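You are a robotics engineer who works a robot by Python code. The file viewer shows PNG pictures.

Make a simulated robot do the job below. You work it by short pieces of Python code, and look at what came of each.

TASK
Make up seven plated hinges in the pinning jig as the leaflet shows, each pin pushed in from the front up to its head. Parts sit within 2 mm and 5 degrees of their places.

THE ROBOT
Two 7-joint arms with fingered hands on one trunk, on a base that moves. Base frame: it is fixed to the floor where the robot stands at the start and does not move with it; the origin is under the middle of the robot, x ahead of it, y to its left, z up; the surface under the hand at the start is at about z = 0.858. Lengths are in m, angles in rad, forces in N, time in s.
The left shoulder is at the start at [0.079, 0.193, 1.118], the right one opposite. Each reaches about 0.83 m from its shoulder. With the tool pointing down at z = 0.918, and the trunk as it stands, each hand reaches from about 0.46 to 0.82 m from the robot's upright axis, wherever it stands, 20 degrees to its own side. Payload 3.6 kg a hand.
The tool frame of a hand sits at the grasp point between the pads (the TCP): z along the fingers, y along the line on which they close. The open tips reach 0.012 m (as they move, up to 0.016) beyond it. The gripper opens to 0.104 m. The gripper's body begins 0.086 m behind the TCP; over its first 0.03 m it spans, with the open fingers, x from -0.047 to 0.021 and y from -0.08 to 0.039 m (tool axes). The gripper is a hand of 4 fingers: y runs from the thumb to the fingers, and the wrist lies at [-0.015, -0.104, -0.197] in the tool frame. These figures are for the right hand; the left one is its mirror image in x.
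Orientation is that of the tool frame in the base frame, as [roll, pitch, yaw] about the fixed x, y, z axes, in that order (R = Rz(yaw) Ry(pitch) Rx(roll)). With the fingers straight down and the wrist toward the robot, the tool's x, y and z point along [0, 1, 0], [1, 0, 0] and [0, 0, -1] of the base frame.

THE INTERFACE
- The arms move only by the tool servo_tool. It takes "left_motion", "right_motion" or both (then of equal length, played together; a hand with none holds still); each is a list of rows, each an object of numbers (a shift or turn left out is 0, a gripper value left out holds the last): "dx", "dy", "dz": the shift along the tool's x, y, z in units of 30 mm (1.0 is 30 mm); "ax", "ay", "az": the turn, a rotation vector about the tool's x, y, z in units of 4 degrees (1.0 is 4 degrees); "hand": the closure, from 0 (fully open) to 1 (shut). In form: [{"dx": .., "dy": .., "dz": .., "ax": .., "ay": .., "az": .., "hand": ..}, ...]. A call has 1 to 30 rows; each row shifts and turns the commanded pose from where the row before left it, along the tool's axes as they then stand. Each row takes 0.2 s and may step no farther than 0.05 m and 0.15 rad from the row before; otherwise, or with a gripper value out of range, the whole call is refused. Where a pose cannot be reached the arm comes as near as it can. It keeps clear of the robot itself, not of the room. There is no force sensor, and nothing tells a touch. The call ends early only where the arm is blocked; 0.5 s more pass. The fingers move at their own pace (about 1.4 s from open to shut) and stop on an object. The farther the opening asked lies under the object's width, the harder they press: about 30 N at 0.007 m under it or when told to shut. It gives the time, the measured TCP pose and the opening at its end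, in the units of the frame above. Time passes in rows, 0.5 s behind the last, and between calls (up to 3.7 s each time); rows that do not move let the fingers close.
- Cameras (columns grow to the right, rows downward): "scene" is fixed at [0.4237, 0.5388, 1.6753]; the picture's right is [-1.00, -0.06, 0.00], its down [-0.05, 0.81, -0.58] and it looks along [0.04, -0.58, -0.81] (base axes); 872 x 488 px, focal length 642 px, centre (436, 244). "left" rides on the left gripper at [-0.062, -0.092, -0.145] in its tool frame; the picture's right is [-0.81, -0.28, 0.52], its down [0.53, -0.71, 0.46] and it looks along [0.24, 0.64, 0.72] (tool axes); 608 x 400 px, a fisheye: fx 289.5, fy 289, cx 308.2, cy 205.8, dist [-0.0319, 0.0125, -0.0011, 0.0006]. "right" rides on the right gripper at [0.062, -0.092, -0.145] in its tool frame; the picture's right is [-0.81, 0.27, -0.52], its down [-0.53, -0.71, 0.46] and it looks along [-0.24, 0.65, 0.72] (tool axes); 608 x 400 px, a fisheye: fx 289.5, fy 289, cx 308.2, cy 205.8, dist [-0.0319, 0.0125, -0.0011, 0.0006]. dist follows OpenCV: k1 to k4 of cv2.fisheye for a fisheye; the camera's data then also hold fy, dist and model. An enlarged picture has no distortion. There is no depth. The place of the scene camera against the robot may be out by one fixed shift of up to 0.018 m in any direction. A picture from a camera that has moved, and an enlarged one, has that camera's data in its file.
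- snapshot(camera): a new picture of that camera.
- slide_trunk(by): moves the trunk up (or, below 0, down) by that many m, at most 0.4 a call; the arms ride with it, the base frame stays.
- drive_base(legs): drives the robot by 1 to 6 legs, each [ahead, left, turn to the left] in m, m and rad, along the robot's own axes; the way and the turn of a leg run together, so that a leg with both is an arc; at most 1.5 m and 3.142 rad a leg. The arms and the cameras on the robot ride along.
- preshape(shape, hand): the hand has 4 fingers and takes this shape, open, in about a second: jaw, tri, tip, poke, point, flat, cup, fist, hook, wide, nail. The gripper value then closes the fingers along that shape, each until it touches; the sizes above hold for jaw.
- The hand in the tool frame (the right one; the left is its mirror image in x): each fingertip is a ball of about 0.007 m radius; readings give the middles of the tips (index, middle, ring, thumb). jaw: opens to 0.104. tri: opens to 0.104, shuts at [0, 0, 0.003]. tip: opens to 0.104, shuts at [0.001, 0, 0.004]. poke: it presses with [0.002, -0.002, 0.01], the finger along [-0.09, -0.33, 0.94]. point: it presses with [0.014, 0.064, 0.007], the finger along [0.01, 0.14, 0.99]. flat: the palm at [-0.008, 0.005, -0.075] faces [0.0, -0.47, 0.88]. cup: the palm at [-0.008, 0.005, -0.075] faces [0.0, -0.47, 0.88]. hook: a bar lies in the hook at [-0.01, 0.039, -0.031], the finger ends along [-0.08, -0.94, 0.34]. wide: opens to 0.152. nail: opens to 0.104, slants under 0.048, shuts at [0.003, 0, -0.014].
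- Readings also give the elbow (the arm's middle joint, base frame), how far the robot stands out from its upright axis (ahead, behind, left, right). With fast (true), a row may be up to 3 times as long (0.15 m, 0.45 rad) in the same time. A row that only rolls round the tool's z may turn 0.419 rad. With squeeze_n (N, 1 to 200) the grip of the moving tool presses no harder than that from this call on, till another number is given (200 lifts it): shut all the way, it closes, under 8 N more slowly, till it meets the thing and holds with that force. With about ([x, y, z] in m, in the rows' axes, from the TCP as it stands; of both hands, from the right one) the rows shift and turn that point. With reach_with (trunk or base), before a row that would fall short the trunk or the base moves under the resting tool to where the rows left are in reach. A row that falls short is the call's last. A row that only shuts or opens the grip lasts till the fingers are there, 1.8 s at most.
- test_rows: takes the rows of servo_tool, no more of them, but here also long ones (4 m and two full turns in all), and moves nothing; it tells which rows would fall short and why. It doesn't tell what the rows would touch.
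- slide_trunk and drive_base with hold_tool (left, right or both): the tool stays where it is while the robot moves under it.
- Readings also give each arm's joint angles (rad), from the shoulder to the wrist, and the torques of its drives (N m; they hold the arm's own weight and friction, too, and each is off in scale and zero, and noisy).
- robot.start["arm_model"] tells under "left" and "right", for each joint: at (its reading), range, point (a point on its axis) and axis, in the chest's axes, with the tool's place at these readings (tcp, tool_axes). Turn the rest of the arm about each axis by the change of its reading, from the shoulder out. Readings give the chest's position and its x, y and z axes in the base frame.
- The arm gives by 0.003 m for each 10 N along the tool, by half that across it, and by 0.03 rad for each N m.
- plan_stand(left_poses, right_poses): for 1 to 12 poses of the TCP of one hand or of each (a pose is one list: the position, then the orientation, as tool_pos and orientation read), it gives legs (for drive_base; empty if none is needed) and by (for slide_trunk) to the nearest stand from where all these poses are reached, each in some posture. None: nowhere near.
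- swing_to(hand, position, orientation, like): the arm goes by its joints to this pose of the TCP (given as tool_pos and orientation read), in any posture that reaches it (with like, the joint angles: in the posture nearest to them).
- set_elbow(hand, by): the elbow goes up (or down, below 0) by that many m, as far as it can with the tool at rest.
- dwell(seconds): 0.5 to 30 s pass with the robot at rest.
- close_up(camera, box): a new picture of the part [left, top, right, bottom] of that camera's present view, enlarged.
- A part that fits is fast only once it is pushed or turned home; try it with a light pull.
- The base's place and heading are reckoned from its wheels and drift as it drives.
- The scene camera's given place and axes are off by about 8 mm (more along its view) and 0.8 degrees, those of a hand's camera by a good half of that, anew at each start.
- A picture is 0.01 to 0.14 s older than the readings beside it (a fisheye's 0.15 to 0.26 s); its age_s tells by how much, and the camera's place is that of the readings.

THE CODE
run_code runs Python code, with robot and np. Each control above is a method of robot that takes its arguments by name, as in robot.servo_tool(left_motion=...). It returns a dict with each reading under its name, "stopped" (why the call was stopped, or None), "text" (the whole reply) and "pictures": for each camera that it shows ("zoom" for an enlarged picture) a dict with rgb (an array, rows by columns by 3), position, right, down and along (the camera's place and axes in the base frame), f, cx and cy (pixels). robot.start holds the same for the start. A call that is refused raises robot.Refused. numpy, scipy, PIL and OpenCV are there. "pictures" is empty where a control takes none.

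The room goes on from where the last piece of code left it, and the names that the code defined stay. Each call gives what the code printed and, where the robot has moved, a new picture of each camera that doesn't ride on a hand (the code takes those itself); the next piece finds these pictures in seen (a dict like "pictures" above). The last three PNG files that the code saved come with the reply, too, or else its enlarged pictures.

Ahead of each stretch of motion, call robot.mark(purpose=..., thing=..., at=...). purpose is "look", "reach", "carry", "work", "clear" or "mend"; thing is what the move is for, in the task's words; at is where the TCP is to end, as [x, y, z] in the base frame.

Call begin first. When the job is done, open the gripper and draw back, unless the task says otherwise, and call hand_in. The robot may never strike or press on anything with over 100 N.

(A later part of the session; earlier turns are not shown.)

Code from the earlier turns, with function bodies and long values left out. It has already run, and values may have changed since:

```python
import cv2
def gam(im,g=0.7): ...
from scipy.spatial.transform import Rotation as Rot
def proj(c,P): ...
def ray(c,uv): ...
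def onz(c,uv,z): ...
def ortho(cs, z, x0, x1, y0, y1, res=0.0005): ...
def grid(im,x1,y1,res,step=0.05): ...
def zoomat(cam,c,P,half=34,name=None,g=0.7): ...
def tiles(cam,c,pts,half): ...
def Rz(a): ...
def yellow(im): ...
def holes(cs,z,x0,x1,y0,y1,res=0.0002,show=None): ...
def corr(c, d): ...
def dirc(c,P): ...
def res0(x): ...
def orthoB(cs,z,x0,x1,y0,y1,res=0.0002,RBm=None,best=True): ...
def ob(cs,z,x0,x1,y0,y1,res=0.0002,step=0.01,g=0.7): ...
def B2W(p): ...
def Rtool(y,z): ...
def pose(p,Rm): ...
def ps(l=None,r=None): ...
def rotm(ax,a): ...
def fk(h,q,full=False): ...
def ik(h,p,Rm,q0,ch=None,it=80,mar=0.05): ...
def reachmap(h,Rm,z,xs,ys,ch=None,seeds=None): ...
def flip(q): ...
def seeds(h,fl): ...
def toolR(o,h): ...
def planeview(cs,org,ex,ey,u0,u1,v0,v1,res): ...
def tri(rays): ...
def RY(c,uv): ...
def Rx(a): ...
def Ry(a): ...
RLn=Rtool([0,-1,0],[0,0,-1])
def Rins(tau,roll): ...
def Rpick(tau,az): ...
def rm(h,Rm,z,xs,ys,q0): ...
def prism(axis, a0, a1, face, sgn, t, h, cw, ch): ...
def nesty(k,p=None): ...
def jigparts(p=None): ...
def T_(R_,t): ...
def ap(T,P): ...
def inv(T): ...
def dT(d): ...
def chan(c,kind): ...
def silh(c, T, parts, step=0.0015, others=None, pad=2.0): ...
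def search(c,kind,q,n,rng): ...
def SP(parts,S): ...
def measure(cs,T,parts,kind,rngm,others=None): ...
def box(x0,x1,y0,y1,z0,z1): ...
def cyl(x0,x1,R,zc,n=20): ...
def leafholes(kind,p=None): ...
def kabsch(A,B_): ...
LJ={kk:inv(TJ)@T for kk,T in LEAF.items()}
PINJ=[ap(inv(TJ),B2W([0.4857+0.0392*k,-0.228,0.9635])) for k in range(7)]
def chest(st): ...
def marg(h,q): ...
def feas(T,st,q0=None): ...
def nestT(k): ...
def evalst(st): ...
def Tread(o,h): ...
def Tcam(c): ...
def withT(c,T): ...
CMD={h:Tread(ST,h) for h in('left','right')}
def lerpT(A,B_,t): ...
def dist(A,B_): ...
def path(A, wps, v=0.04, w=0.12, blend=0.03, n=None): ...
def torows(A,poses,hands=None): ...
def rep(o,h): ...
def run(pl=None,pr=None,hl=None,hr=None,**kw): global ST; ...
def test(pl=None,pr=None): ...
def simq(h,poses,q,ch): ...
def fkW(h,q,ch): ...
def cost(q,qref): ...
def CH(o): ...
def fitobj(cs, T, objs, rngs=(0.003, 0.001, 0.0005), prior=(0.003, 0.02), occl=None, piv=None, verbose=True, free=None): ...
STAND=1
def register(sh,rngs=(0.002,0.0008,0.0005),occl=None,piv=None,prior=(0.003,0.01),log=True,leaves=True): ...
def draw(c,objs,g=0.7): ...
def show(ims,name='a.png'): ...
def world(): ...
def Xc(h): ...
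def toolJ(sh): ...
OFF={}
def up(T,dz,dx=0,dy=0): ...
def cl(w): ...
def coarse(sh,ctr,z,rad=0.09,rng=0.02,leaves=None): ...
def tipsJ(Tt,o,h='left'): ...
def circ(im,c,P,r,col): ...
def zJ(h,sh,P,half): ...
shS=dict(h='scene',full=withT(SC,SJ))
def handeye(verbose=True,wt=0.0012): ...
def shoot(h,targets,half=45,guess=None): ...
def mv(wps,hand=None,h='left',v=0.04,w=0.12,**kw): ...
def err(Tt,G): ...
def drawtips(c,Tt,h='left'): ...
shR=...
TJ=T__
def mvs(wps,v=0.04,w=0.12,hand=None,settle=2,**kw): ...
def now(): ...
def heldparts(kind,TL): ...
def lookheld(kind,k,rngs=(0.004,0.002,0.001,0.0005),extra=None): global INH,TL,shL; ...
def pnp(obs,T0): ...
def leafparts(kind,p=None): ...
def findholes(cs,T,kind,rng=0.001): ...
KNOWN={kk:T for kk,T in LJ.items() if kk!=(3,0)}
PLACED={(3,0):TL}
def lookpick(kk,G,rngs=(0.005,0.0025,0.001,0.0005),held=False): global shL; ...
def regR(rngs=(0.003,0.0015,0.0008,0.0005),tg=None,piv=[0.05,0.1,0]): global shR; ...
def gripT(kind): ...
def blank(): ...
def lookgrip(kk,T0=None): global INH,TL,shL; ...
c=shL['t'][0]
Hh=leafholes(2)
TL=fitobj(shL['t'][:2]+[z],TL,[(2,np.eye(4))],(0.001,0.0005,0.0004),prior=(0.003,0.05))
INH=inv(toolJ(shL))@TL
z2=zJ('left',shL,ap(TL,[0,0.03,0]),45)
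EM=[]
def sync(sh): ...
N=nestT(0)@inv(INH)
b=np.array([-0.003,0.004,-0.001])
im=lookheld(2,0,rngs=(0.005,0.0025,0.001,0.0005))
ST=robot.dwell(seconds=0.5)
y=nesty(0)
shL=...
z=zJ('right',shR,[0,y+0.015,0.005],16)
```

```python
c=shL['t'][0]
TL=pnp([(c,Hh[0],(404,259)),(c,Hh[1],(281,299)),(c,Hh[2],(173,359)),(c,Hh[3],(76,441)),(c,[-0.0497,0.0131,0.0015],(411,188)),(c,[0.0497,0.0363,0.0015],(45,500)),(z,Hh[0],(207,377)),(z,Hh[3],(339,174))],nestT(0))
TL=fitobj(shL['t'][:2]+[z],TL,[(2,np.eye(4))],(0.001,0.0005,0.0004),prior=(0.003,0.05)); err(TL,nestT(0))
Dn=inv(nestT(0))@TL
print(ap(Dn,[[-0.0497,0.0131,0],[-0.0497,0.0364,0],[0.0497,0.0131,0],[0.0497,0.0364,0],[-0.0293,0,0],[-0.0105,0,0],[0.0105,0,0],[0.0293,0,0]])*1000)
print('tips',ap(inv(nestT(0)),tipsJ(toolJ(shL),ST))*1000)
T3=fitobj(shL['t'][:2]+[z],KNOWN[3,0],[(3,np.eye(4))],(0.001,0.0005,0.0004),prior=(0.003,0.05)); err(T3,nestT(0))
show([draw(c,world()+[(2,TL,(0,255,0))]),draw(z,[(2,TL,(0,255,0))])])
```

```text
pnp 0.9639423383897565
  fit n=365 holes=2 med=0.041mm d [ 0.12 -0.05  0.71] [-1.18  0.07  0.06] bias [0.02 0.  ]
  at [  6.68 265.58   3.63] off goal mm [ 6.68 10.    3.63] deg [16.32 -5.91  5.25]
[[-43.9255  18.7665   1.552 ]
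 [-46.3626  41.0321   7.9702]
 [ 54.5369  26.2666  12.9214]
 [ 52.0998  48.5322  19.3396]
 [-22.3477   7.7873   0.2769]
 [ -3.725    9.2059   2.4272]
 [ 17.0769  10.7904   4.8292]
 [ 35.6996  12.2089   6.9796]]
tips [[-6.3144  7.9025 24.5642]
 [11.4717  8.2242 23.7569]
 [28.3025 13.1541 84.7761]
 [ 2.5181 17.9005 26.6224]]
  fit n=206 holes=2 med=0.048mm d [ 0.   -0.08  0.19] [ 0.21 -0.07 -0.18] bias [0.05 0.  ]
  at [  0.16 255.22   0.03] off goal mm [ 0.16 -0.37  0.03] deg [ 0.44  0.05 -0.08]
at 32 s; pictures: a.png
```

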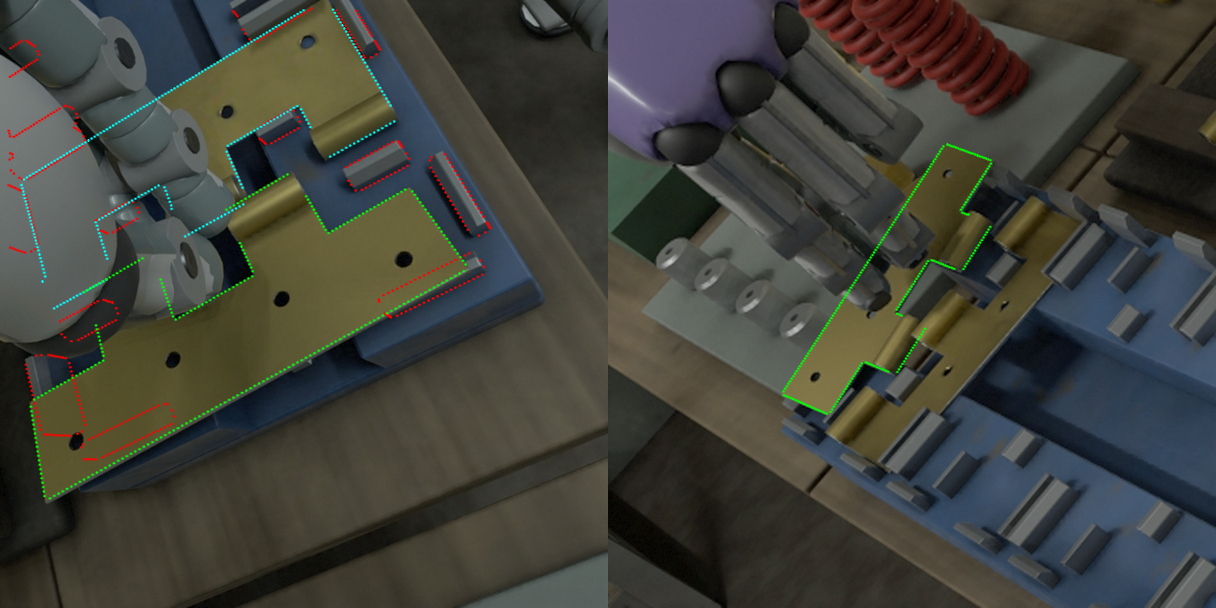

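```python
KNOWN[3,0]=T3; PLACED[3,0]=T3; TLf=TL.copy()
# nail pinch: plate bottom about 7 mm behind the TCP; tips shut at tool x=-0.003
def gripT(kind,roll=0):
    return T_(Rx(np.radians(roll))@RLn,[0.0025,0.0247 if kind==2 else -0.0163,-0.007])
G=TLf@T_(np.eye(3),[0,0.013,0])@T_(Rx(np.radians(-5)),[0,0,0])@T_(np.eye(3),[0,-0.013,0])@gripT(2)
robot.mark(purpose='mend',thing='two-knuckle leaf',at=list(map(float,(OFF['left']@G)[:3,3])))
H0=T_(G[:3,:3],[G[0,3],G[1,3]-0.003,0.043])
p=path(CMD['left'],[OFF['left']@H0],v=0.02); run(pl=p)
ST=robot.preshape(shape='nail',hand='left')
run(pl=[CMD['left']]*2,hl=[cl(0.029),None])
mvs([up(G,0.018)],v=0.02); print(ST['left_fingertips'])
shL=shoot('left',[[-0.01,y+0.02,0.005],[0.02,y+0.03,0.005],[-0.03,y-0.07,0],[0.02,y-0.12,0],[-0.03,y-0.2,0],[0.13,y-0.15,-0.014],[-0.04,y+0.02,0]],[90,60,50,45,45,45,50])
register(shL,(0.003,0.0015,0.0005),piv=[0,y,0],occl=heldparts(2,TLf)); sync(shL); Tt=toolJ(shL); err(Tt,G)
ctr=ap(Tt,[0,0,-0.013]); regR()
zs=[zJ('left',shL,ctr,50),zJ('right',shR,ctr,14),zJ('scene',shS,ctr,41)]
def drawtips(c,Tt,idx=(0,3)):
    im=gam(c['rgb'],0.6).copy()
    for i in idx: circ(im,c,tipsJ(Tt,ST)[i],0.007,(0,255,0))
    return im
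ims=[drawtips(c,Tt) for c in zs]; ims[1]=cv2.resize(ims[1][200:400,200:400],None,fx=3,fy=3,interpolation=cv2.INTER_CUBIC); show(ims[:2]); show(ims[2:],'b.png')
for c in zs: print(proj(c,tipsJ(Tt,ST)[[0,3]]).round().tolist())
```

```text
left t=33.2 J [  3.4584 293.9927  39.4131] err mm [0.66 0.26 0.78] deg [ 0.06  0.17 -0.25] w 0.0001 stopped None
left t=36.5 J [  3.3708 293.8817  39.3131] err mm [0.56 0.16 0.68] deg [ 0.06  0.17 -0.36] w 0.0295 stopped None
left t=37.6 J [  4.5877 299.4113  16.721 ] err mm [2.09 2.43 0.16] deg [ 0.06  0.23 -0.36] w 0.0295 stopped None
[[-0.0017, 0.0215, -0.0144], [0.0083, -0.0042, -0.0469], [0.0248, -0.007, -0.0562], [-0.002, -0.0232, -0.015]]
  fit n=696 holes=6 med=0.048mm d [1.58 0.15 1.76] [-0.2  -0.15  0.12] bias [0.05 0.05]
  at [  5.89 290.79  19.26] off goal mm [-1.46 -0.23 16.35] deg [ 0.2   0.15 -0.12]
  fit n=4639 holes=38 med=0.054mm d [-0.06 -0.01 -0.01] [-0.01 -0.    0.01] bias [0.03 0.02]
[[259.0, 109.0], [381.0, 491.0]]
[[345.0, 325.0], [260.0, 294.0]]
[[454.0, 146.0], [438.0, 348.0]]
at 38 s; pictures: scene, a.png, b.png
```

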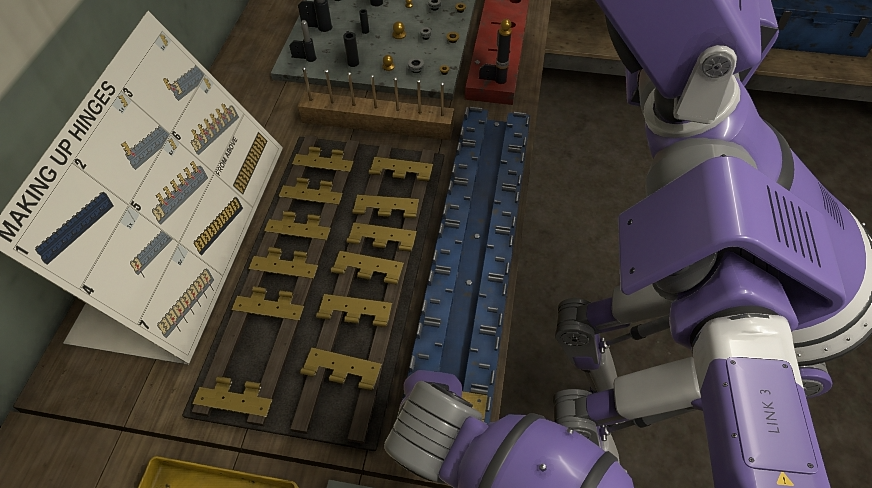

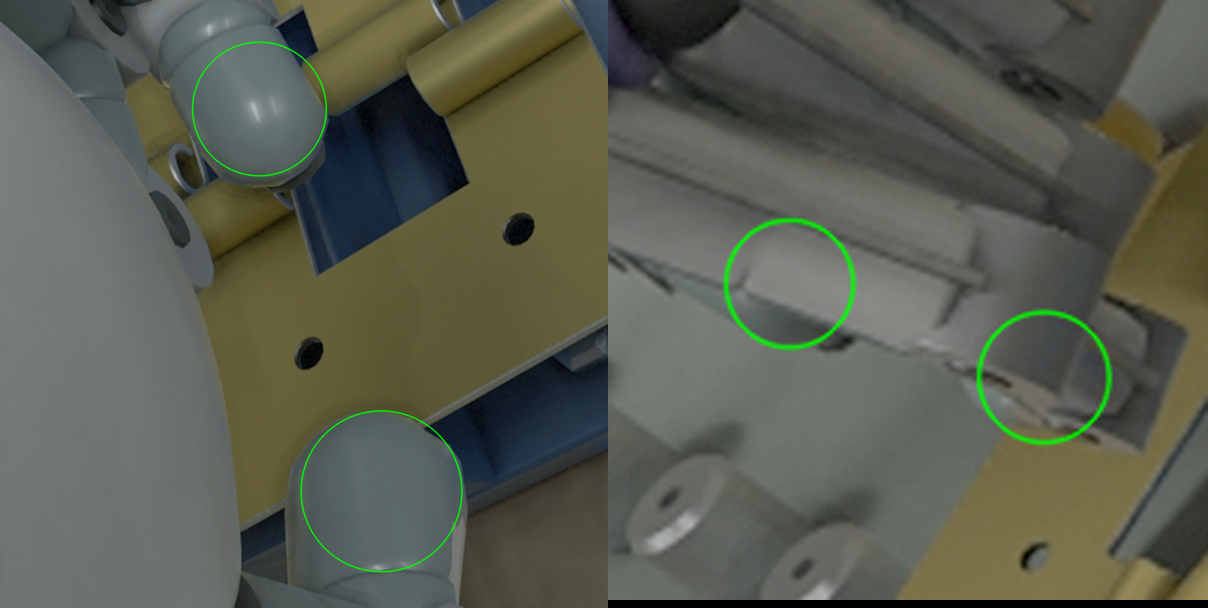

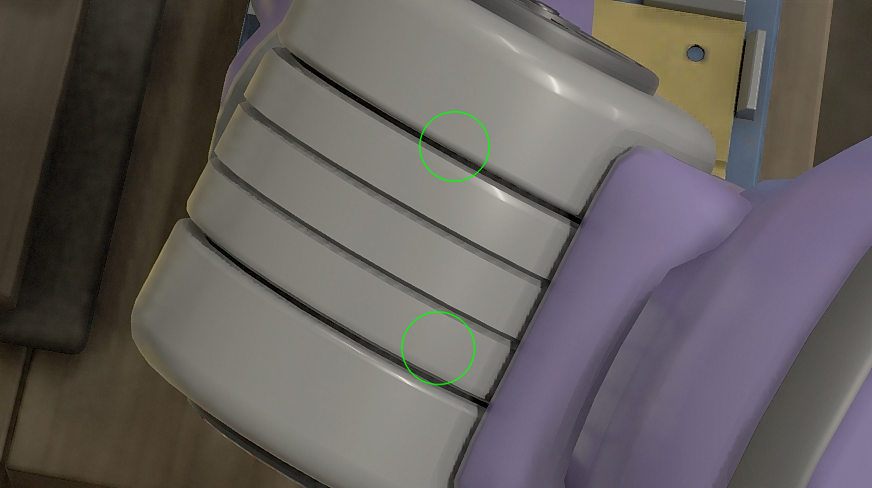

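```python
G=G@T_(np.eye(3),[0,0,0.0012])
mvs([G],v=0.008)
def lookat(T,kind,k):
    global shL
    y=nesty(k); sg=-1 if kind==3 else 1
    shL=shoot('left',[ap(T,[-0.008,sg*0.02,0]),ap(T,[-0.033,sg*0.018,0]),[-0.03,y-0.07,0],[0.02,y-0.12,0],[-0.03,y-0.2,0],[0.13,y-0.15,-0.014],[-0.04,y+0.02,0]],[85,50,50,45,45,45,50])
    register(shL,(0.003,0.0015,0.0008,0.0005),piv=T[:3,3],occl=heldparts(kind,T)); sync(shL)
lookat(TLf,2,0); Tt=toolJ(shL); err(Tt,G)
TL=fitobj(shL['t'][:2],TLf,[(2,np.eye(4))],(0.002,0.001,0.0005),prior=(0.002,0.02),piv=[0,0.02,0])
print(ap(inv(TL),tipsJ(Tt,ST))[[0,3]]*1000)
z=zJ('left',shL,ap(Tt,[0,0,-0.013]),50)
show([draw(shL['t'][0],[(2,TL,(0,255,0))]),gam(z['rgb'],0.6)])
```

```text
left t=39.2 J [  5.3501 297.0202  -0.5848] err mm [ 0.9  -0.33  0.38] deg [-0.41  0.15  0.13] w 0.0287 stopped None
  fit n=535 holes=2 med=0.082mm d [-1.64  0.53 -0.74] [ 0.48 -0.2   0.27] bias [-0.07  0.06]
  at [  9.22 290.72   2.26] off goal mm [ 1.76 -0.55  0.52] deg [-0.48  0.2  -0.27]
  fit n=173 holes=2 med=0.029mm d [ 0.4  -0.87 -0.37] [ 0.02  0.39 -0.96] bias [0.04 0.  ]
[[ 2.4215  4.5975  7.261 ]
 [ 1.4997 48.8191  4.3963]]
at 39 s; pictures: scene, a.png
```

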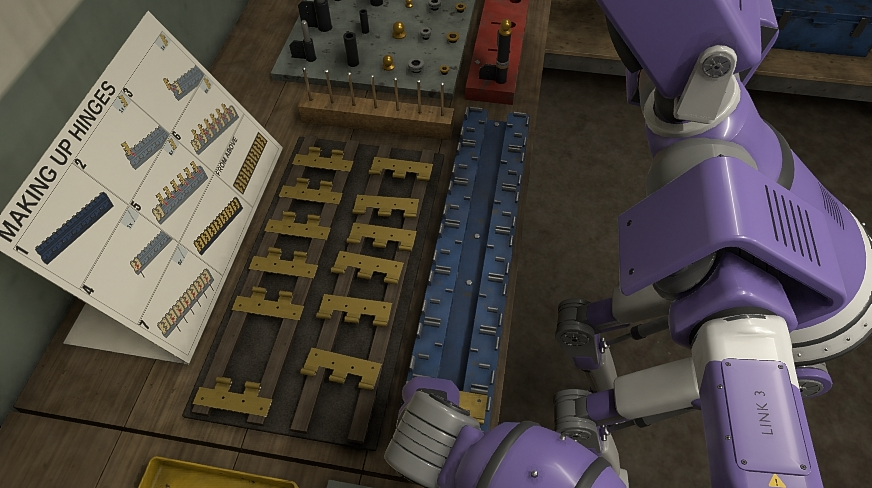

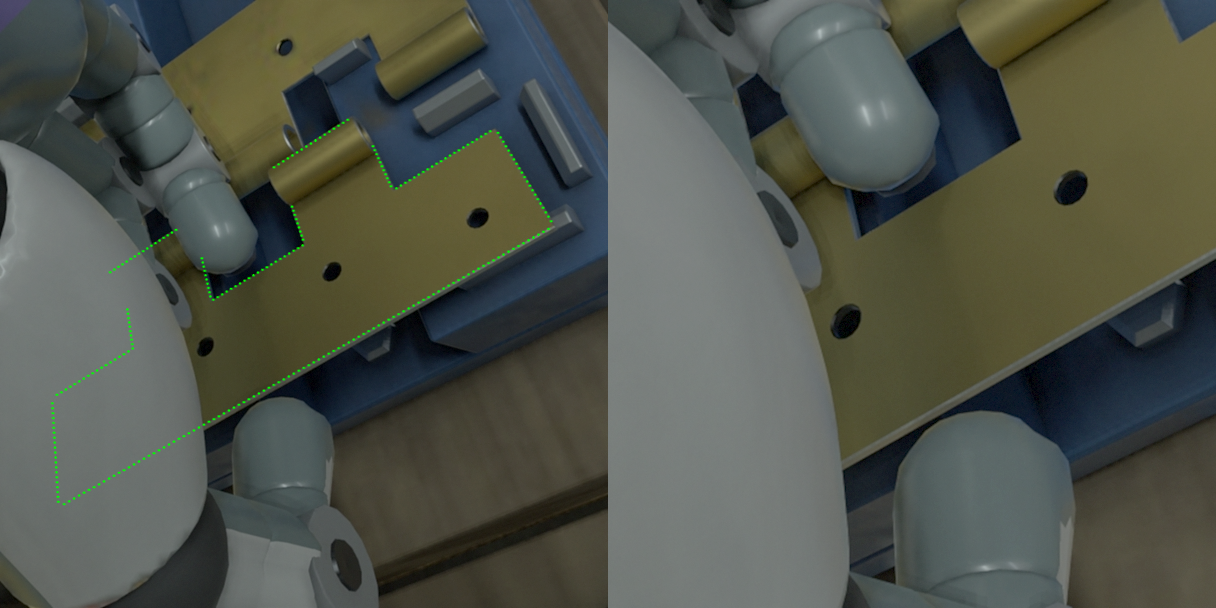

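```python
Tg=OFF['left']@up(now(),-0.0009,-0.0018,0.0002)
run(pl=[Tg]*7,hl=[None,None,1.0,None,None,None,None],squeeze_n=5); print(ST['left_fingertips'])
lookat(TL,2,0); Tt=toolJ(shL); err(Tt,G)
TL=fitobj(shL['t'][:2],TL,[(2,np.eye(4))],(0.003,0.002,0.001,0.0005),prior=(0.003,0.05),piv=[0,0.02,0]); INH=inv(Tt)@TL
print(ap(inv(TL),tipsJ(Tt,ST))[[0,3]]*1000); err(TL,nestT(0))
z=zJ('left',shL,ap(Tt,[0,0,-0.013]),50)
show([draw(shL['t'][0],[(2,TL,(0,255,0))]),gam(z['rgb'],0.6)])
```

```text
left t=41.5 J [  4.1871 297.4848  -0.2819] err mm [ 1.57 -0.12  1.59] deg [-0.36 -0.03  0.13] w 0.0177 stopped None
[[-0.003, 0.0159, -0.0141], [0.0099, -0.0033, -0.056], [0.0243, -0.0056, -0.0639], [-0.0032, -0.0188, -0.0134]]
  fit n=761 holes=9 med=0.072mm d [-0.28 -0.3  -1.42] [ 0.    0.38 -0.72] bias [0.06 0.02]
  at [  7.37 291.23   2.78] off goal mm [-0.09 -0.04  1.04] deg [-0.49 -0.19  0.44]
  fit n=162 holes=3 med=0.026mm d [-1.38  4.07  0.56] [-4.86  2.44  3.7 ] bias [0.05 0.  ]
[[-0.4298  5.9099  6.0128]
 [ 0.8459 40.5776  4.9447]]
  at [  6.26 268.23   6.31] off goal mm [ 6.26 12.64  6.31] deg [11.24 -3.66  8.11]
at 42 s; pictures: scene, a.png
```

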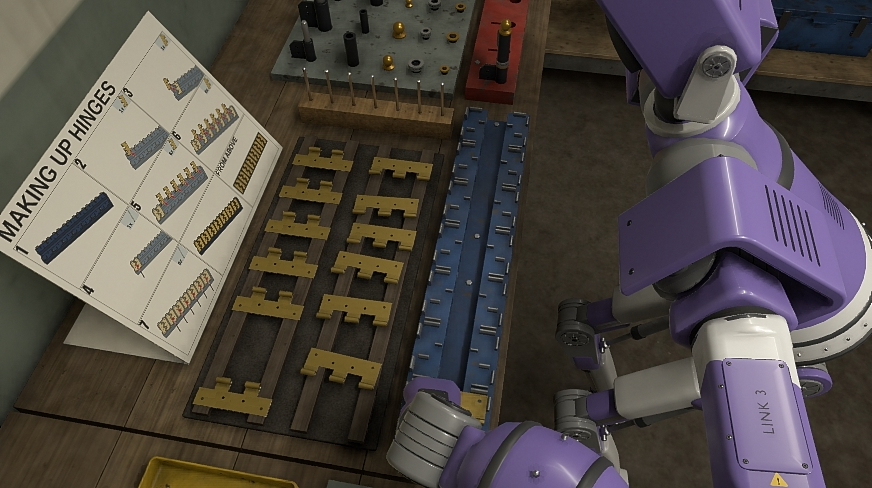

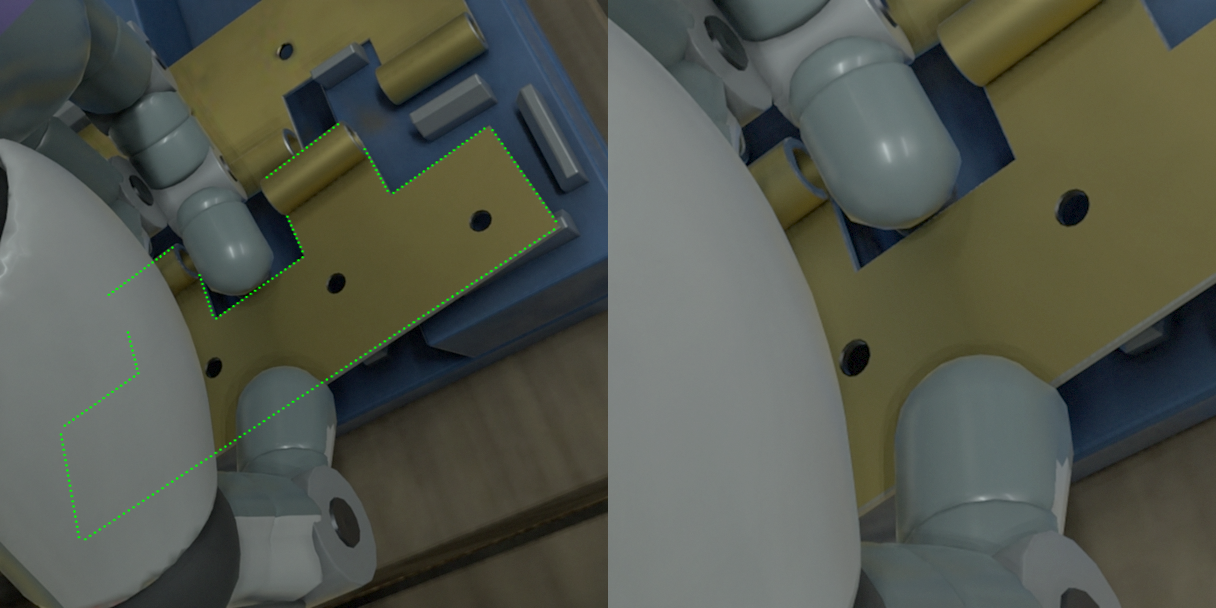

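```python
mvs([up(now(),0.008)],v=0.006,settle=3); print(ST['left_fingertips'])
def held(kind,k):
    global TL,INH
    lookat(now()@INH,kind,k); Tt=toolJ(shL)
    TL=fitobj(shL['t'][:2],Tt@INH,[(kind,np.eye(4))],(0.003,0.002,0.001,0.0005),prior=(0.003,0.05),piv=[0,(0.02 if kind==2 else -0.02),0]); INH=inv(Tt)@TL
    print('  tips in leaf',np.round(ap(inv(TL),tipsJ(Tt,ST))[[0,3]]*1000,1).tolist(),'hand in leaf deg',np.round(np.degrees(Rot.from_matrix(inv(INH)[:3,:3]@RLn.T).as_rotvec()),1)); err(TL,nestT(k))
    return draw(shL['t'][0],[(kind,TL,(0,255,0))])
im=held(2,0)
z=zJ('left',shL,ap(toolJ(shL),[0,0,-0.013]),50)
show([im,gam(z['rgb'],0.6)])
```

```text
left t=42.8 J [  4.5211 297.3091   6.6172] err mm [ 1.88 -0.27  0.49] deg [-0.24  0.03  0.15] w 0.0175 stopped None
[[-0.003, 0.0159, -0.0132], [0.0095, -0.0032, -0.0571], [0.0247, -0.0054, -0.0637], [-0.0025, -0.0175, -0.0149]]
  fit n=774 holes=9 med=0.065mm d [0.71 0.11 1.56] [-0.24 -0.14  0.06] bias [0.06 0.03]
  fit n=165 holes=3 med=0.022mm d [ 0.17 -0.38 -0.37] [ 1.27  0.18 -1.  ] bias [0.02 0.  ]
  tips in leaf [[-0.3, 6.4, 5.8], [0.9, 39.8, 6.4]] hand in leaf deg [-1.9 -3.  -1.3]
  at [  5.46 267.9   11.88] off goal mm [ 5.46 12.32 11.88] deg [12.78 -3.18  7.09]
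at 43 s; pictures: scene, a.png
```

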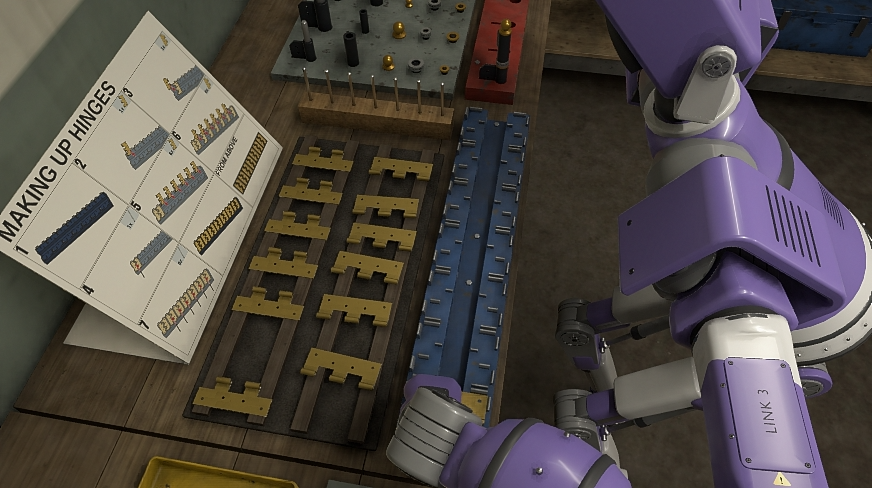

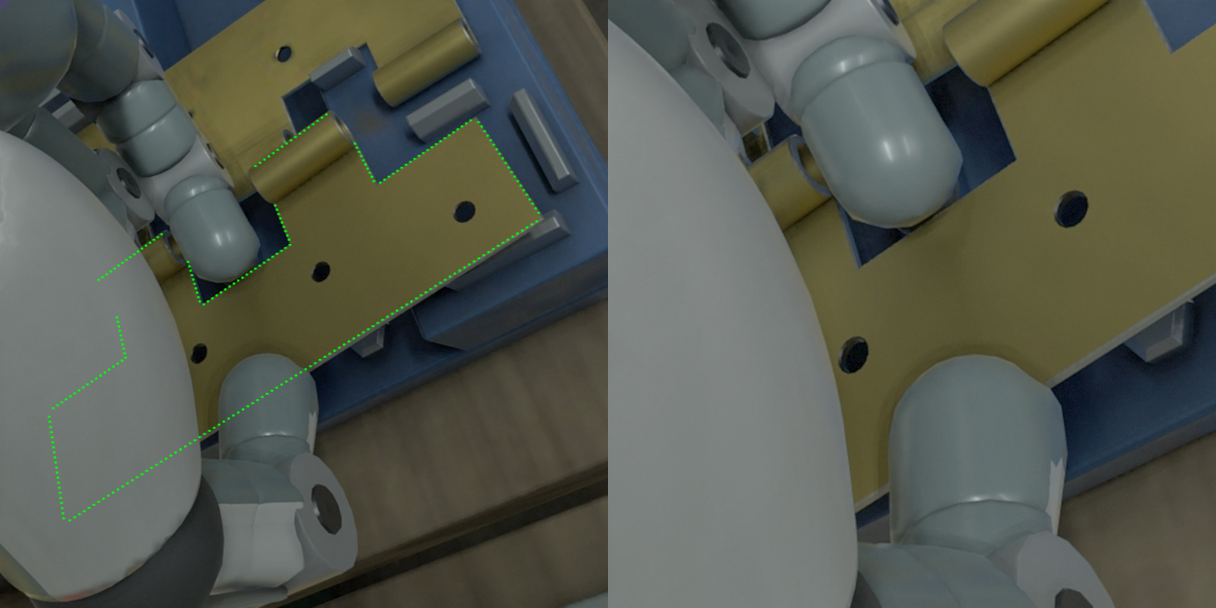

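```python
N=nestT(0)@inv(INH)
robot.mark(purpose='carry',thing='two-knuckle leaf',at=list(map(float,(OFF['left']@N)[:3,3])))
mvs([up(N,0.0165)],v=0.01,w=0.07); print(ST['left_fingertips'])
im=held(2,0)
z=zJ('right',shR,TL[:3,3],16)
show([im,draw(z,[(2,TL,(0,255,0))])])
```

```text
left t=44.5 J [  1.5633 282.4539   6.0952] err mm [ 1.71 -1.32  0.6 ] deg [ 0.06 -0.03 -0.14] w 0.0175 stopped None
[[-0.003, 0.0159, -0.0132], [0.0095, -0.0032, -0.0571], [0.0247, -0.0054, -0.0637], [-0.0025, -0.0175, -0.0149]]
  fit n=598 holes=1 med=0.061mm d [-0.02  1.24 -1.3 ] [-0.07  0.26  0.39] bias [0.11 0.01]
  fit n=124 holes=3 med=0.024mm d [ 0.13 -0.1  -0.19] [-0.05 -0.13  0.09] bias [0.04 0.  ]
  tips in leaf [[-0.5, 6.5, 6.0], [0.8, 39.9, 6.6]] hand in leaf deg [-1.8 -2.9 -1.4]
  at [  0.16 254.24  17.63] off goal mm [ 0.16 -1.35 17.63] deg [ 0.02 -0.39 -0.3 ]
at 45 s; pictures: scene, a.png
```

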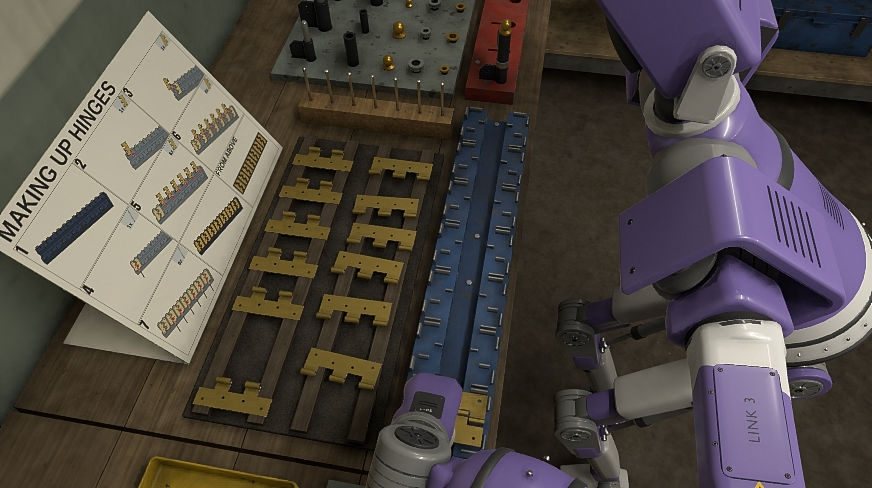

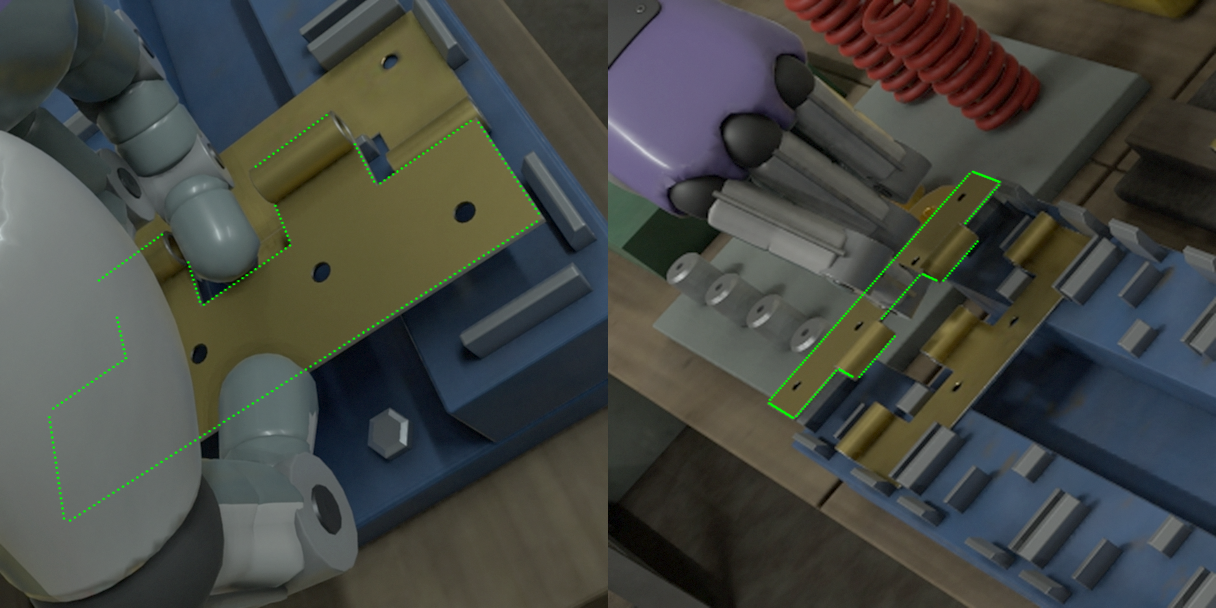

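```python
N=nestT(0)@inv(INH)
mvs([up(N,0.0085,-0.0004,-0.0001)],v=0.006); print(ST['left_fingertips'])
im=held(2,0)
z=zJ('right',shR,TL[:3,3],16)
show([im,draw(z,[(2,TL,(0,255,0))])])
```

```text
left t=45.8 J [ -0.4904 284.3429  -3.4977] err mm [ 0.51 -0.58  0.16] deg [-0.12  0.18 -0.05] w 0.0162 stopped None
[[-0.0017, 0.0159, -0.0123], [0.0095, -0.0032, -0.0571], [0.0247, -0.0054, -0.0637], [-0.0029, -0.0174, -0.0152]]
  fit n=620 holes=1 med=0.065mm d [ 0.86 -0.81 -0.37] [ 0.01 -0.08 -0.26] bias [0.21 0.02]
  fit n=155 holes=3 med=0.021mm d [ 0.25 -1.05 -0.1 ] [6.51 0.96 3.87] bias [0.02 0.  ]
  tips in leaf [[-0.3, 8.1, 6.6], [1.5, 41.5, 4.6]] hand in leaf deg [-8.4 -3.8 -5.1]
  at [  0.32 255.42   6.49] off goal mm [ 0.32 -0.16  6.49] deg [6.5  1.06 4.12]
at 46 s; pictures: scene, a.png
```

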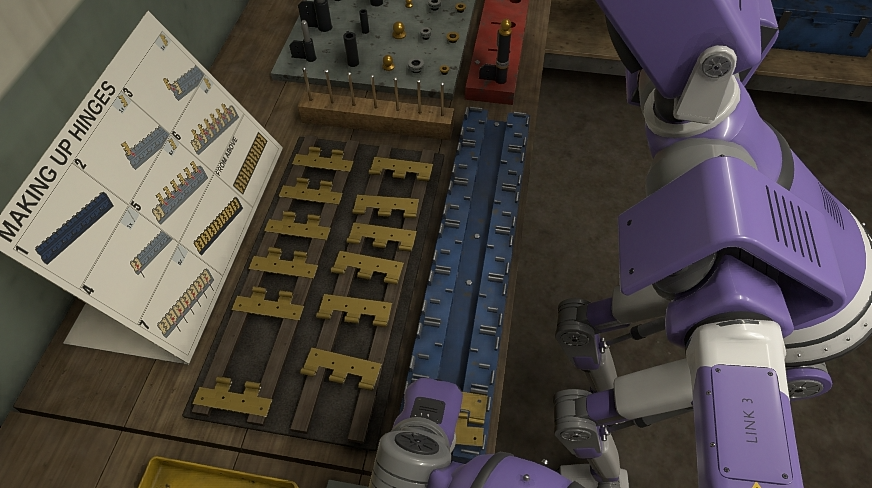

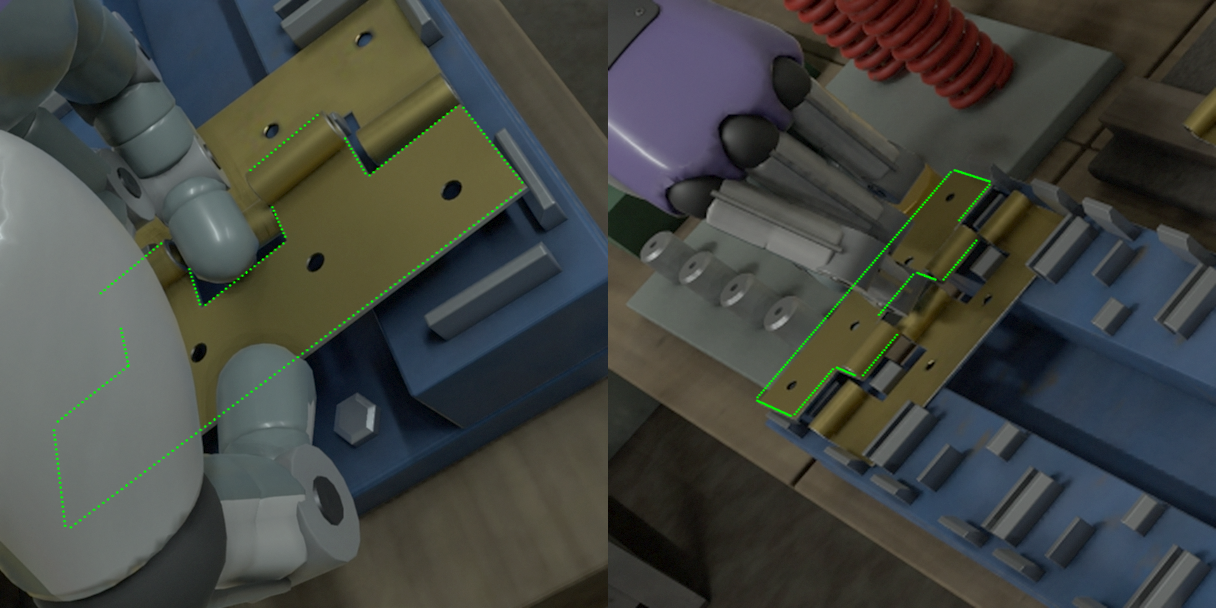

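```python
N=nestT(0)@inv(INH)
W1=up(nestT(0),0.0068,-0.0003,-0.0002)@T_(Rx(np.radians(5)),[0,0,0])@inv(INH)
mvs([W1,up(N,0.0065,-0.0003,-0.0002)],v=0.006,w=0.035); print(ST['left_fingertips'])
im=held(2,0)
z=zJ('right',shR,TL[:3,3],16)
show([im,draw(z,[(2,TL,(0,255,0))])])
```

```text
left t=47.7 J [ -0.5928 284.3342  -5.1976] err mm [-0.58  0.51  0.94] deg [-0.12 -0.03  0.01] w 0.0163 stopped None
[[-0.003, 0.016, -0.013], [0.0095, -0.0032, -0.0571], [0.0247, -0.0054, -0.0637], [-0.0037, -0.0185, -0.0154]]
  fit n=706 holes=2 med=0.039mm d [-0.48  0.66  0.77] [ 0.03  0.2  -0.13] bias [0.06 0.04]
  fit n=154 holes=3 med=0.021mm d [-0.29  0.57 -0.62] [-2.37  1.2  -0.73] bias [0.01 0.  ]
  tips in leaf [[-1.3, 7.4, 7.3], [0.7, 41.9, 6.1]] hand in leaf deg [-6.  -5.  -4.6]
  at [ -0.36 255.32   5.95] off goal mm [-0.36 -0.27  5.95] deg [-2.4  1.  -0.6]
at 48 s; pictures: scene, a.png
```

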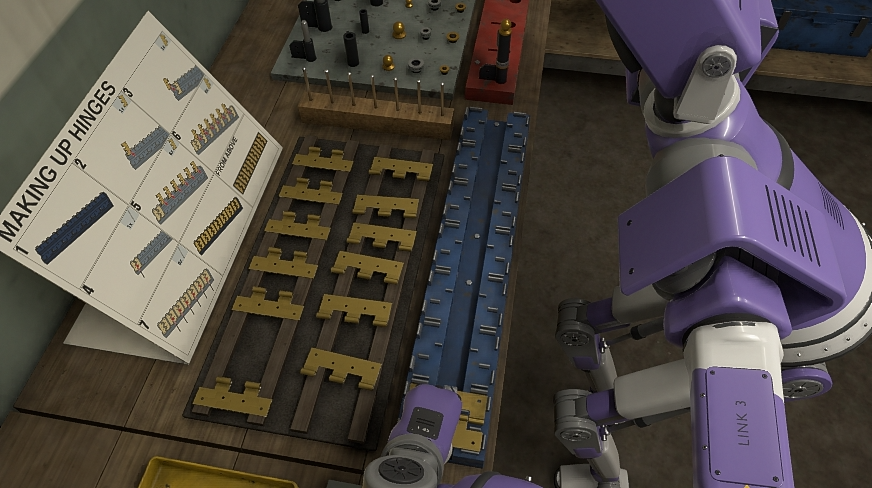

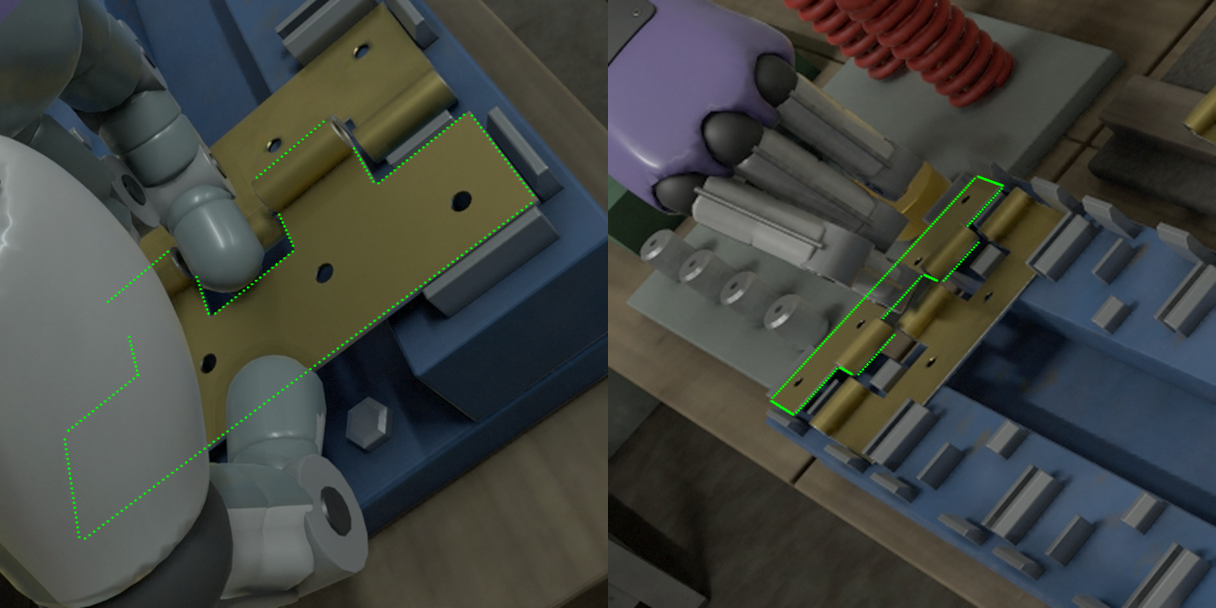

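```python
robot.mark(purpose='clear',thing='two-knuckle leaf',at=list(map(float,CMD['left'][:3,3])))
run(pl=[CMD['left']]*3,hl=[cl(0.028),None,None]); print(ST['left_fingertips'])
def seated(kind,k,T0=None):
    global TL
    T0=nestT(k) if T0 is None else T0
    lookat(T0,kind,k); z=zJ('right',shR,T0[:3,3],16)
    TL=fitobj(shL['t'][:2],T0,[(kind,np.eye(4))],(0.004,0.002,0.001,0.0005),prior=(0.003,0.05),piv=[0,(0.02 if kind==2 else -0.02),0]); err(TL,nestT(k))
    return [draw(shL['t'][0],[(kind,TL,(0,255,0))]),draw(z,[(kind,TL,(0,255,0))])]
show(seated(2,0))
```

```text
left t=49.3 J [ -0.5294 284.6443  -5.3971] err mm [-0.48  0.81  0.74] deg [-0.12 -0.03  0.01] w 0.0283 stopped None
[[-0.0015, 0.0222, -0.0136], [0.0088, -0.004, -0.049], [0.0254, -0.0074, -0.055], [-0.0016, -0.0223, -0.0157]]
  fit n=728 holes=2 med=0.037mm d [-0.04 -0.83  0.09] [0.   0.05 0.04] bias [0.03 0.04]
  fit n=147 holes=3 med=0.035mm d [-0.21 -0.31 -0.35] [-0.19  0.   -0.17] bias [0.03 0.  ]
  at [ -0.27 255.27  -0.29] off goal mm [-0.27 -0.31 -0.29] deg [-0.19  0.   -0.17]
at 49 s; pictures: scene, a.png
```

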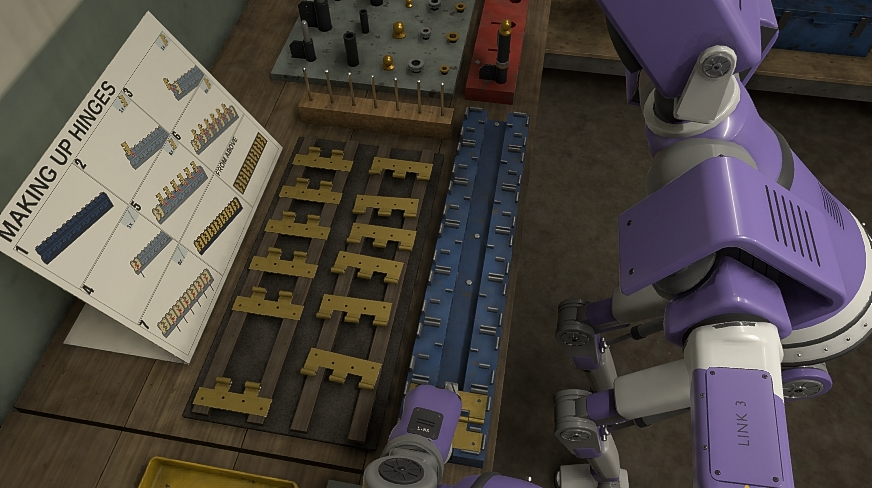

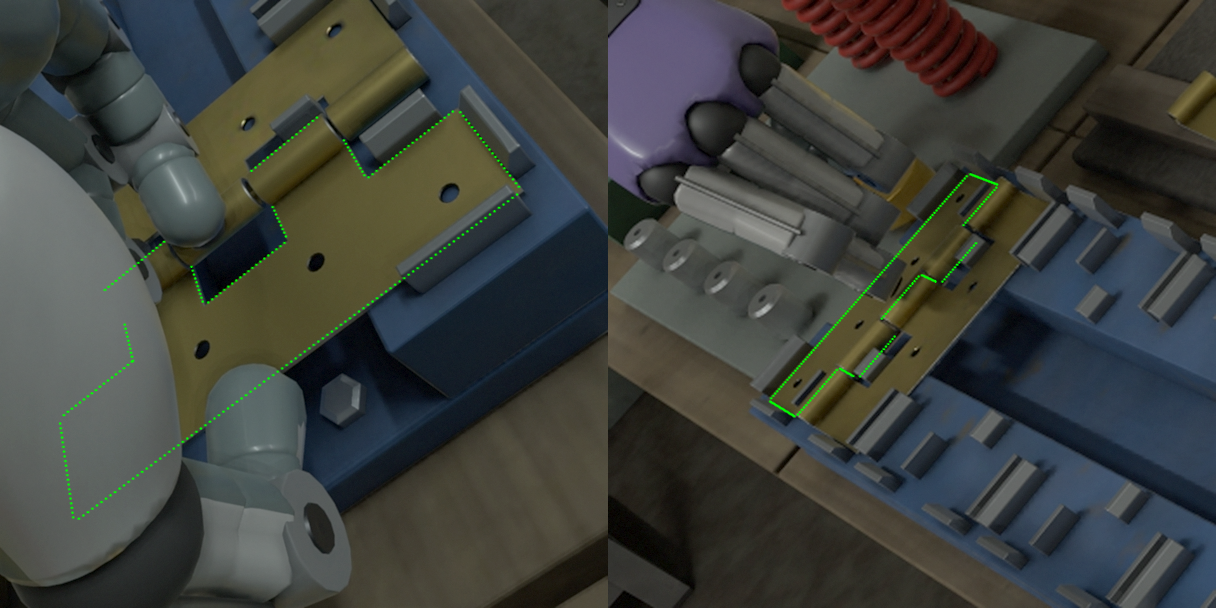

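```python
KNOWN[2,0]=TL; PLACED[2,0]=TL
LEFT2=[0,2,3,4,5,6]
KNOWN={('s',)+k if False else k:T for k,T in KNOWN.items()}
# keep unplaced and placed leaves apart
KNOWN={kk:T for kk,T in LJ.items() if kk not in ((3,0),(2,1))}
KNOWN[3,10]=PLACED[3,0]; KNOWN[2,10]=PLACED[2,0]
regR()
zr=zJ('right',shR,PINJ[0]+[0.02,0,-0.03],40); zr2=zJ('right',shR,PINJ[4]+[0.0,0,-0.03],45); zsn=zJ('scene',shS,PINJ[1]+[0,0,-0.03],41)
ims=[]
for c in (zr,zr2,zsn):
    im=gam(c['rgb'],0.6).copy()
    for p in PINJ: circ(im,c,p-[0,0,0.002],0.003,(0,255,0)); circ(im,c,p*[1,1,0]+[0,0,0.006],0.003,(0,255,0))
    ims.append(im)
show(ims[:2]); show(ims[2:],'b.png'); print(np.array(PINJ)*1000)
```

```text
fit n=4657 holes=40 med=0.054mm d [ 0.03  0.03 -0.01] [ 0.01  0.01 -0.  ] bias [0.02 0.02]
[[  93.4235 -269.7516   73.3058]
 [ 132.6235 -269.7393   73.318 ]
 [ 171.8235 -269.7269   73.3303]
 [ 211.0235 -269.7146   73.3426]
 [ 250.2235 -269.7022   73.3548]
 [ 289.4235 -269.6899   73.3671]
 [ 328.6235 -269.6776   73.3793]]
at 49 s; pictures: a.png, b.png
```

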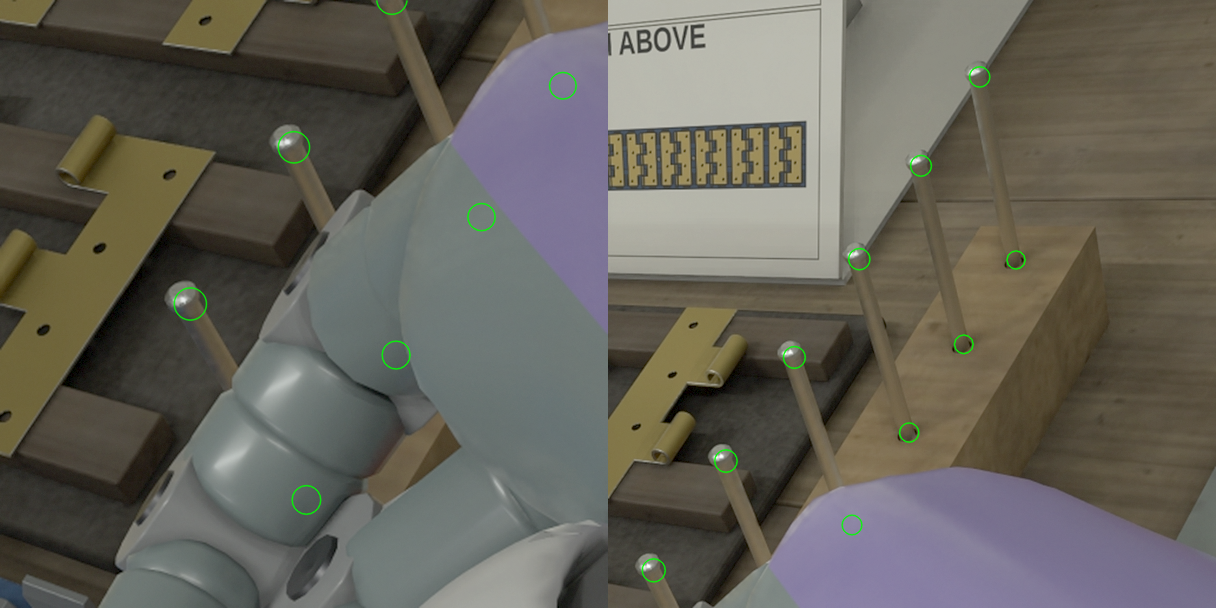

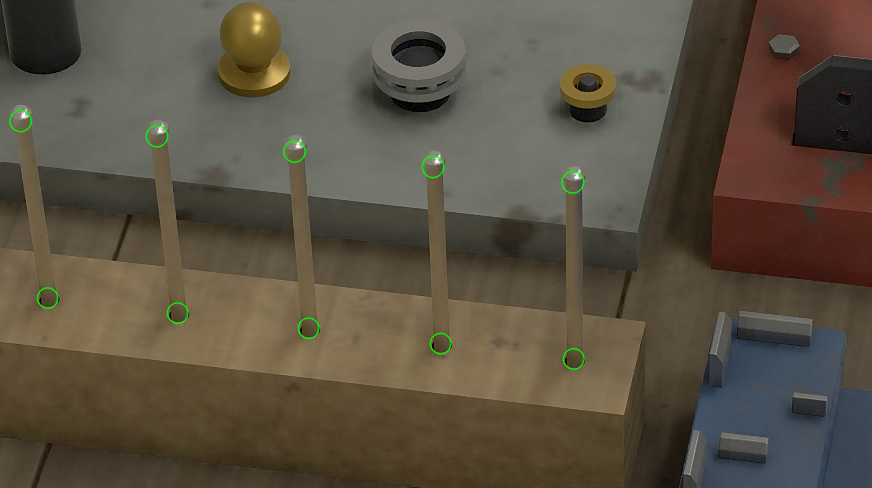

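```python
hs=[(573,180),(433,164),(294,149),(157,133),(20,118)]; hr=[RY(zr,(185,299)),RY(zr,(288,141)),RY(zr2,(114,457)),RY(zr2,(183,354)),RY(zr2,(249,256))]
hh=[]
for a,b in zip(hs,hr):
    p,e=tri([RY(zsn,a),b]); hh.append(p); print(p*1000,round(e[0]*1000,2))
hh=np.array(hh); co=np.polyfit(np.arange(5),hh,1); PINJ=[co[1]+co[0]*k*[1,0,0]+co[0]*2*np.array([0,1,1]) if False else np.array([co[1][0]+co[0][0]*k,hh[:,1].mean(),hh[:,2].mean()]) for k in range(7)]
print(np.array(PINJ)*1000)
NOTCH=np.array([-0.0025,-0.0007,-0.0103])
def pinG(k,tau=16,az=-82,dz=0.0195):
    R_=Rpick(tau,az); return T_(R_,PINJ[k]-[0,0,dz]-R_@NOTCH)
def back(T,d): return T@T_(np.eye(3),[0,0,-d])
G=pinG(0); Hv=up(back(G,0.05),0.012)
mid=lerpT(now(),Hv,0.5); mid[2,3]=0.10
wps=[(up(now(),0.04),0.02),mid,Hv]
p=path(CMD['left'],[((OFF['left']@x[0],x[1]) if isinstance(x,tuple) else OFF['left']@x) for x in wps],0.045,0.13); print(len(p))
test(pl=p+[OFF['left']@G])
q=np.array(ST['left_joint angles']); ch=CH(ST)
for T in p[::3]+[p[-1],OFF['left']@G]:
    q,e=ik('left',T[:3,3],T[:3,:3],q,ch); Tw,pts=fkW('left',q,ch); J_=ap(inv(OFF['left']),pts)
    print(round(e,4),round(marg('left',q),2),'tcp',ap(inv(OFF['left']),T[:3,3]),'elbow',J_[3],'wrist',J_[5])
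print(ST['left_elbow'],ap(inv(TJ),ST['left_elbow']))
```

```text
[  93.2538 -269.1956   72.518 ] 0.12
[ 132.4581 -269.0923   72.8062] 0.14
[ 171.6756 -269.1254   72.6013] 0.08
[ 210.6972 -269.3674   72.6419] 0.02
[ 250.0682 -269.5003   72.4304] 0.03
[[  93.257  -269.2562   72.5996]
 [ 132.4438 -269.2562   72.5996]
 [ 171.6306 -269.2562   72.5996]
 [ 210.8174 -269.2562   72.5996]
 [ 250.0042 -269.2562   72.5996]
 [ 289.1909 -269.2562   72.5996]
 [ 328.3777 -269.2562   72.5996]]
20
every row is in reach
left fingertips at the last pose, as now bent (base frame): [[0.485, -0.27, 0.937], [0.458, -0.235, 0.936], [0.454, -0.223, 0.922], [0.441, -0.27, 0.937]]
0.0001 0.46 tcp [0.0038 0.2774 0.0045] elbow [-0.2627  0.4515  0.2522] wrist [0.0156 0.4086 0.1853]
0.0 0.41 tcp [0.0097 0.2424 0.0465] elbow [-0.2583  0.4517  0.2477] wrist [0.0221 0.387  0.2168]
0.0 0.4 tcp [0.0253 0.1489 0.0693] elbow [-0.2315  0.4501  0.2115] wrist [0.0293 0.3245 0.208 ]
0.0002 0.25 tcp [0.0408 0.0554 0.0922] elbow [-0.1964  0.4396  0.1729] wrist [0.0227 0.2521 0.1974]
0.0 0.13 tcp [ 0.0564 -0.0381  0.0936] elbow [-0.1423  0.4135  0.1396] wrist [0.0057 0.1664 0.1687]
0.0 0.11 tcp [ 0.072  -0.1316  0.0839] elbow [-0.1109  0.3148  0.0202] wrist [-0.0173  0.0667  0.1363]
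0.0001 0.25 tcp [ 0.0868 -0.2202  0.0747] elbow [-0.1325  0.177  -0.0522] wrist [-0.0395 -0.0399  0.1153]
0.0 0.28 tcp [ 0.0885 -0.2307  0.0736] elbow [-0.1378  0.1605 -0.0563] wrist [-0.0419 -0.0533  0.1136]
0.0001 0.42 tcp [ 0.0952 -0.2783  0.0479] elbow [-0.1433  0.1239 -0.0591] wrist [-0.0352 -0.1009  0.0878]
[0.1955, 0.4826, 1.1338] [-0.2622  0.4563  0.2462]
at 49 s; pictures: scene
```

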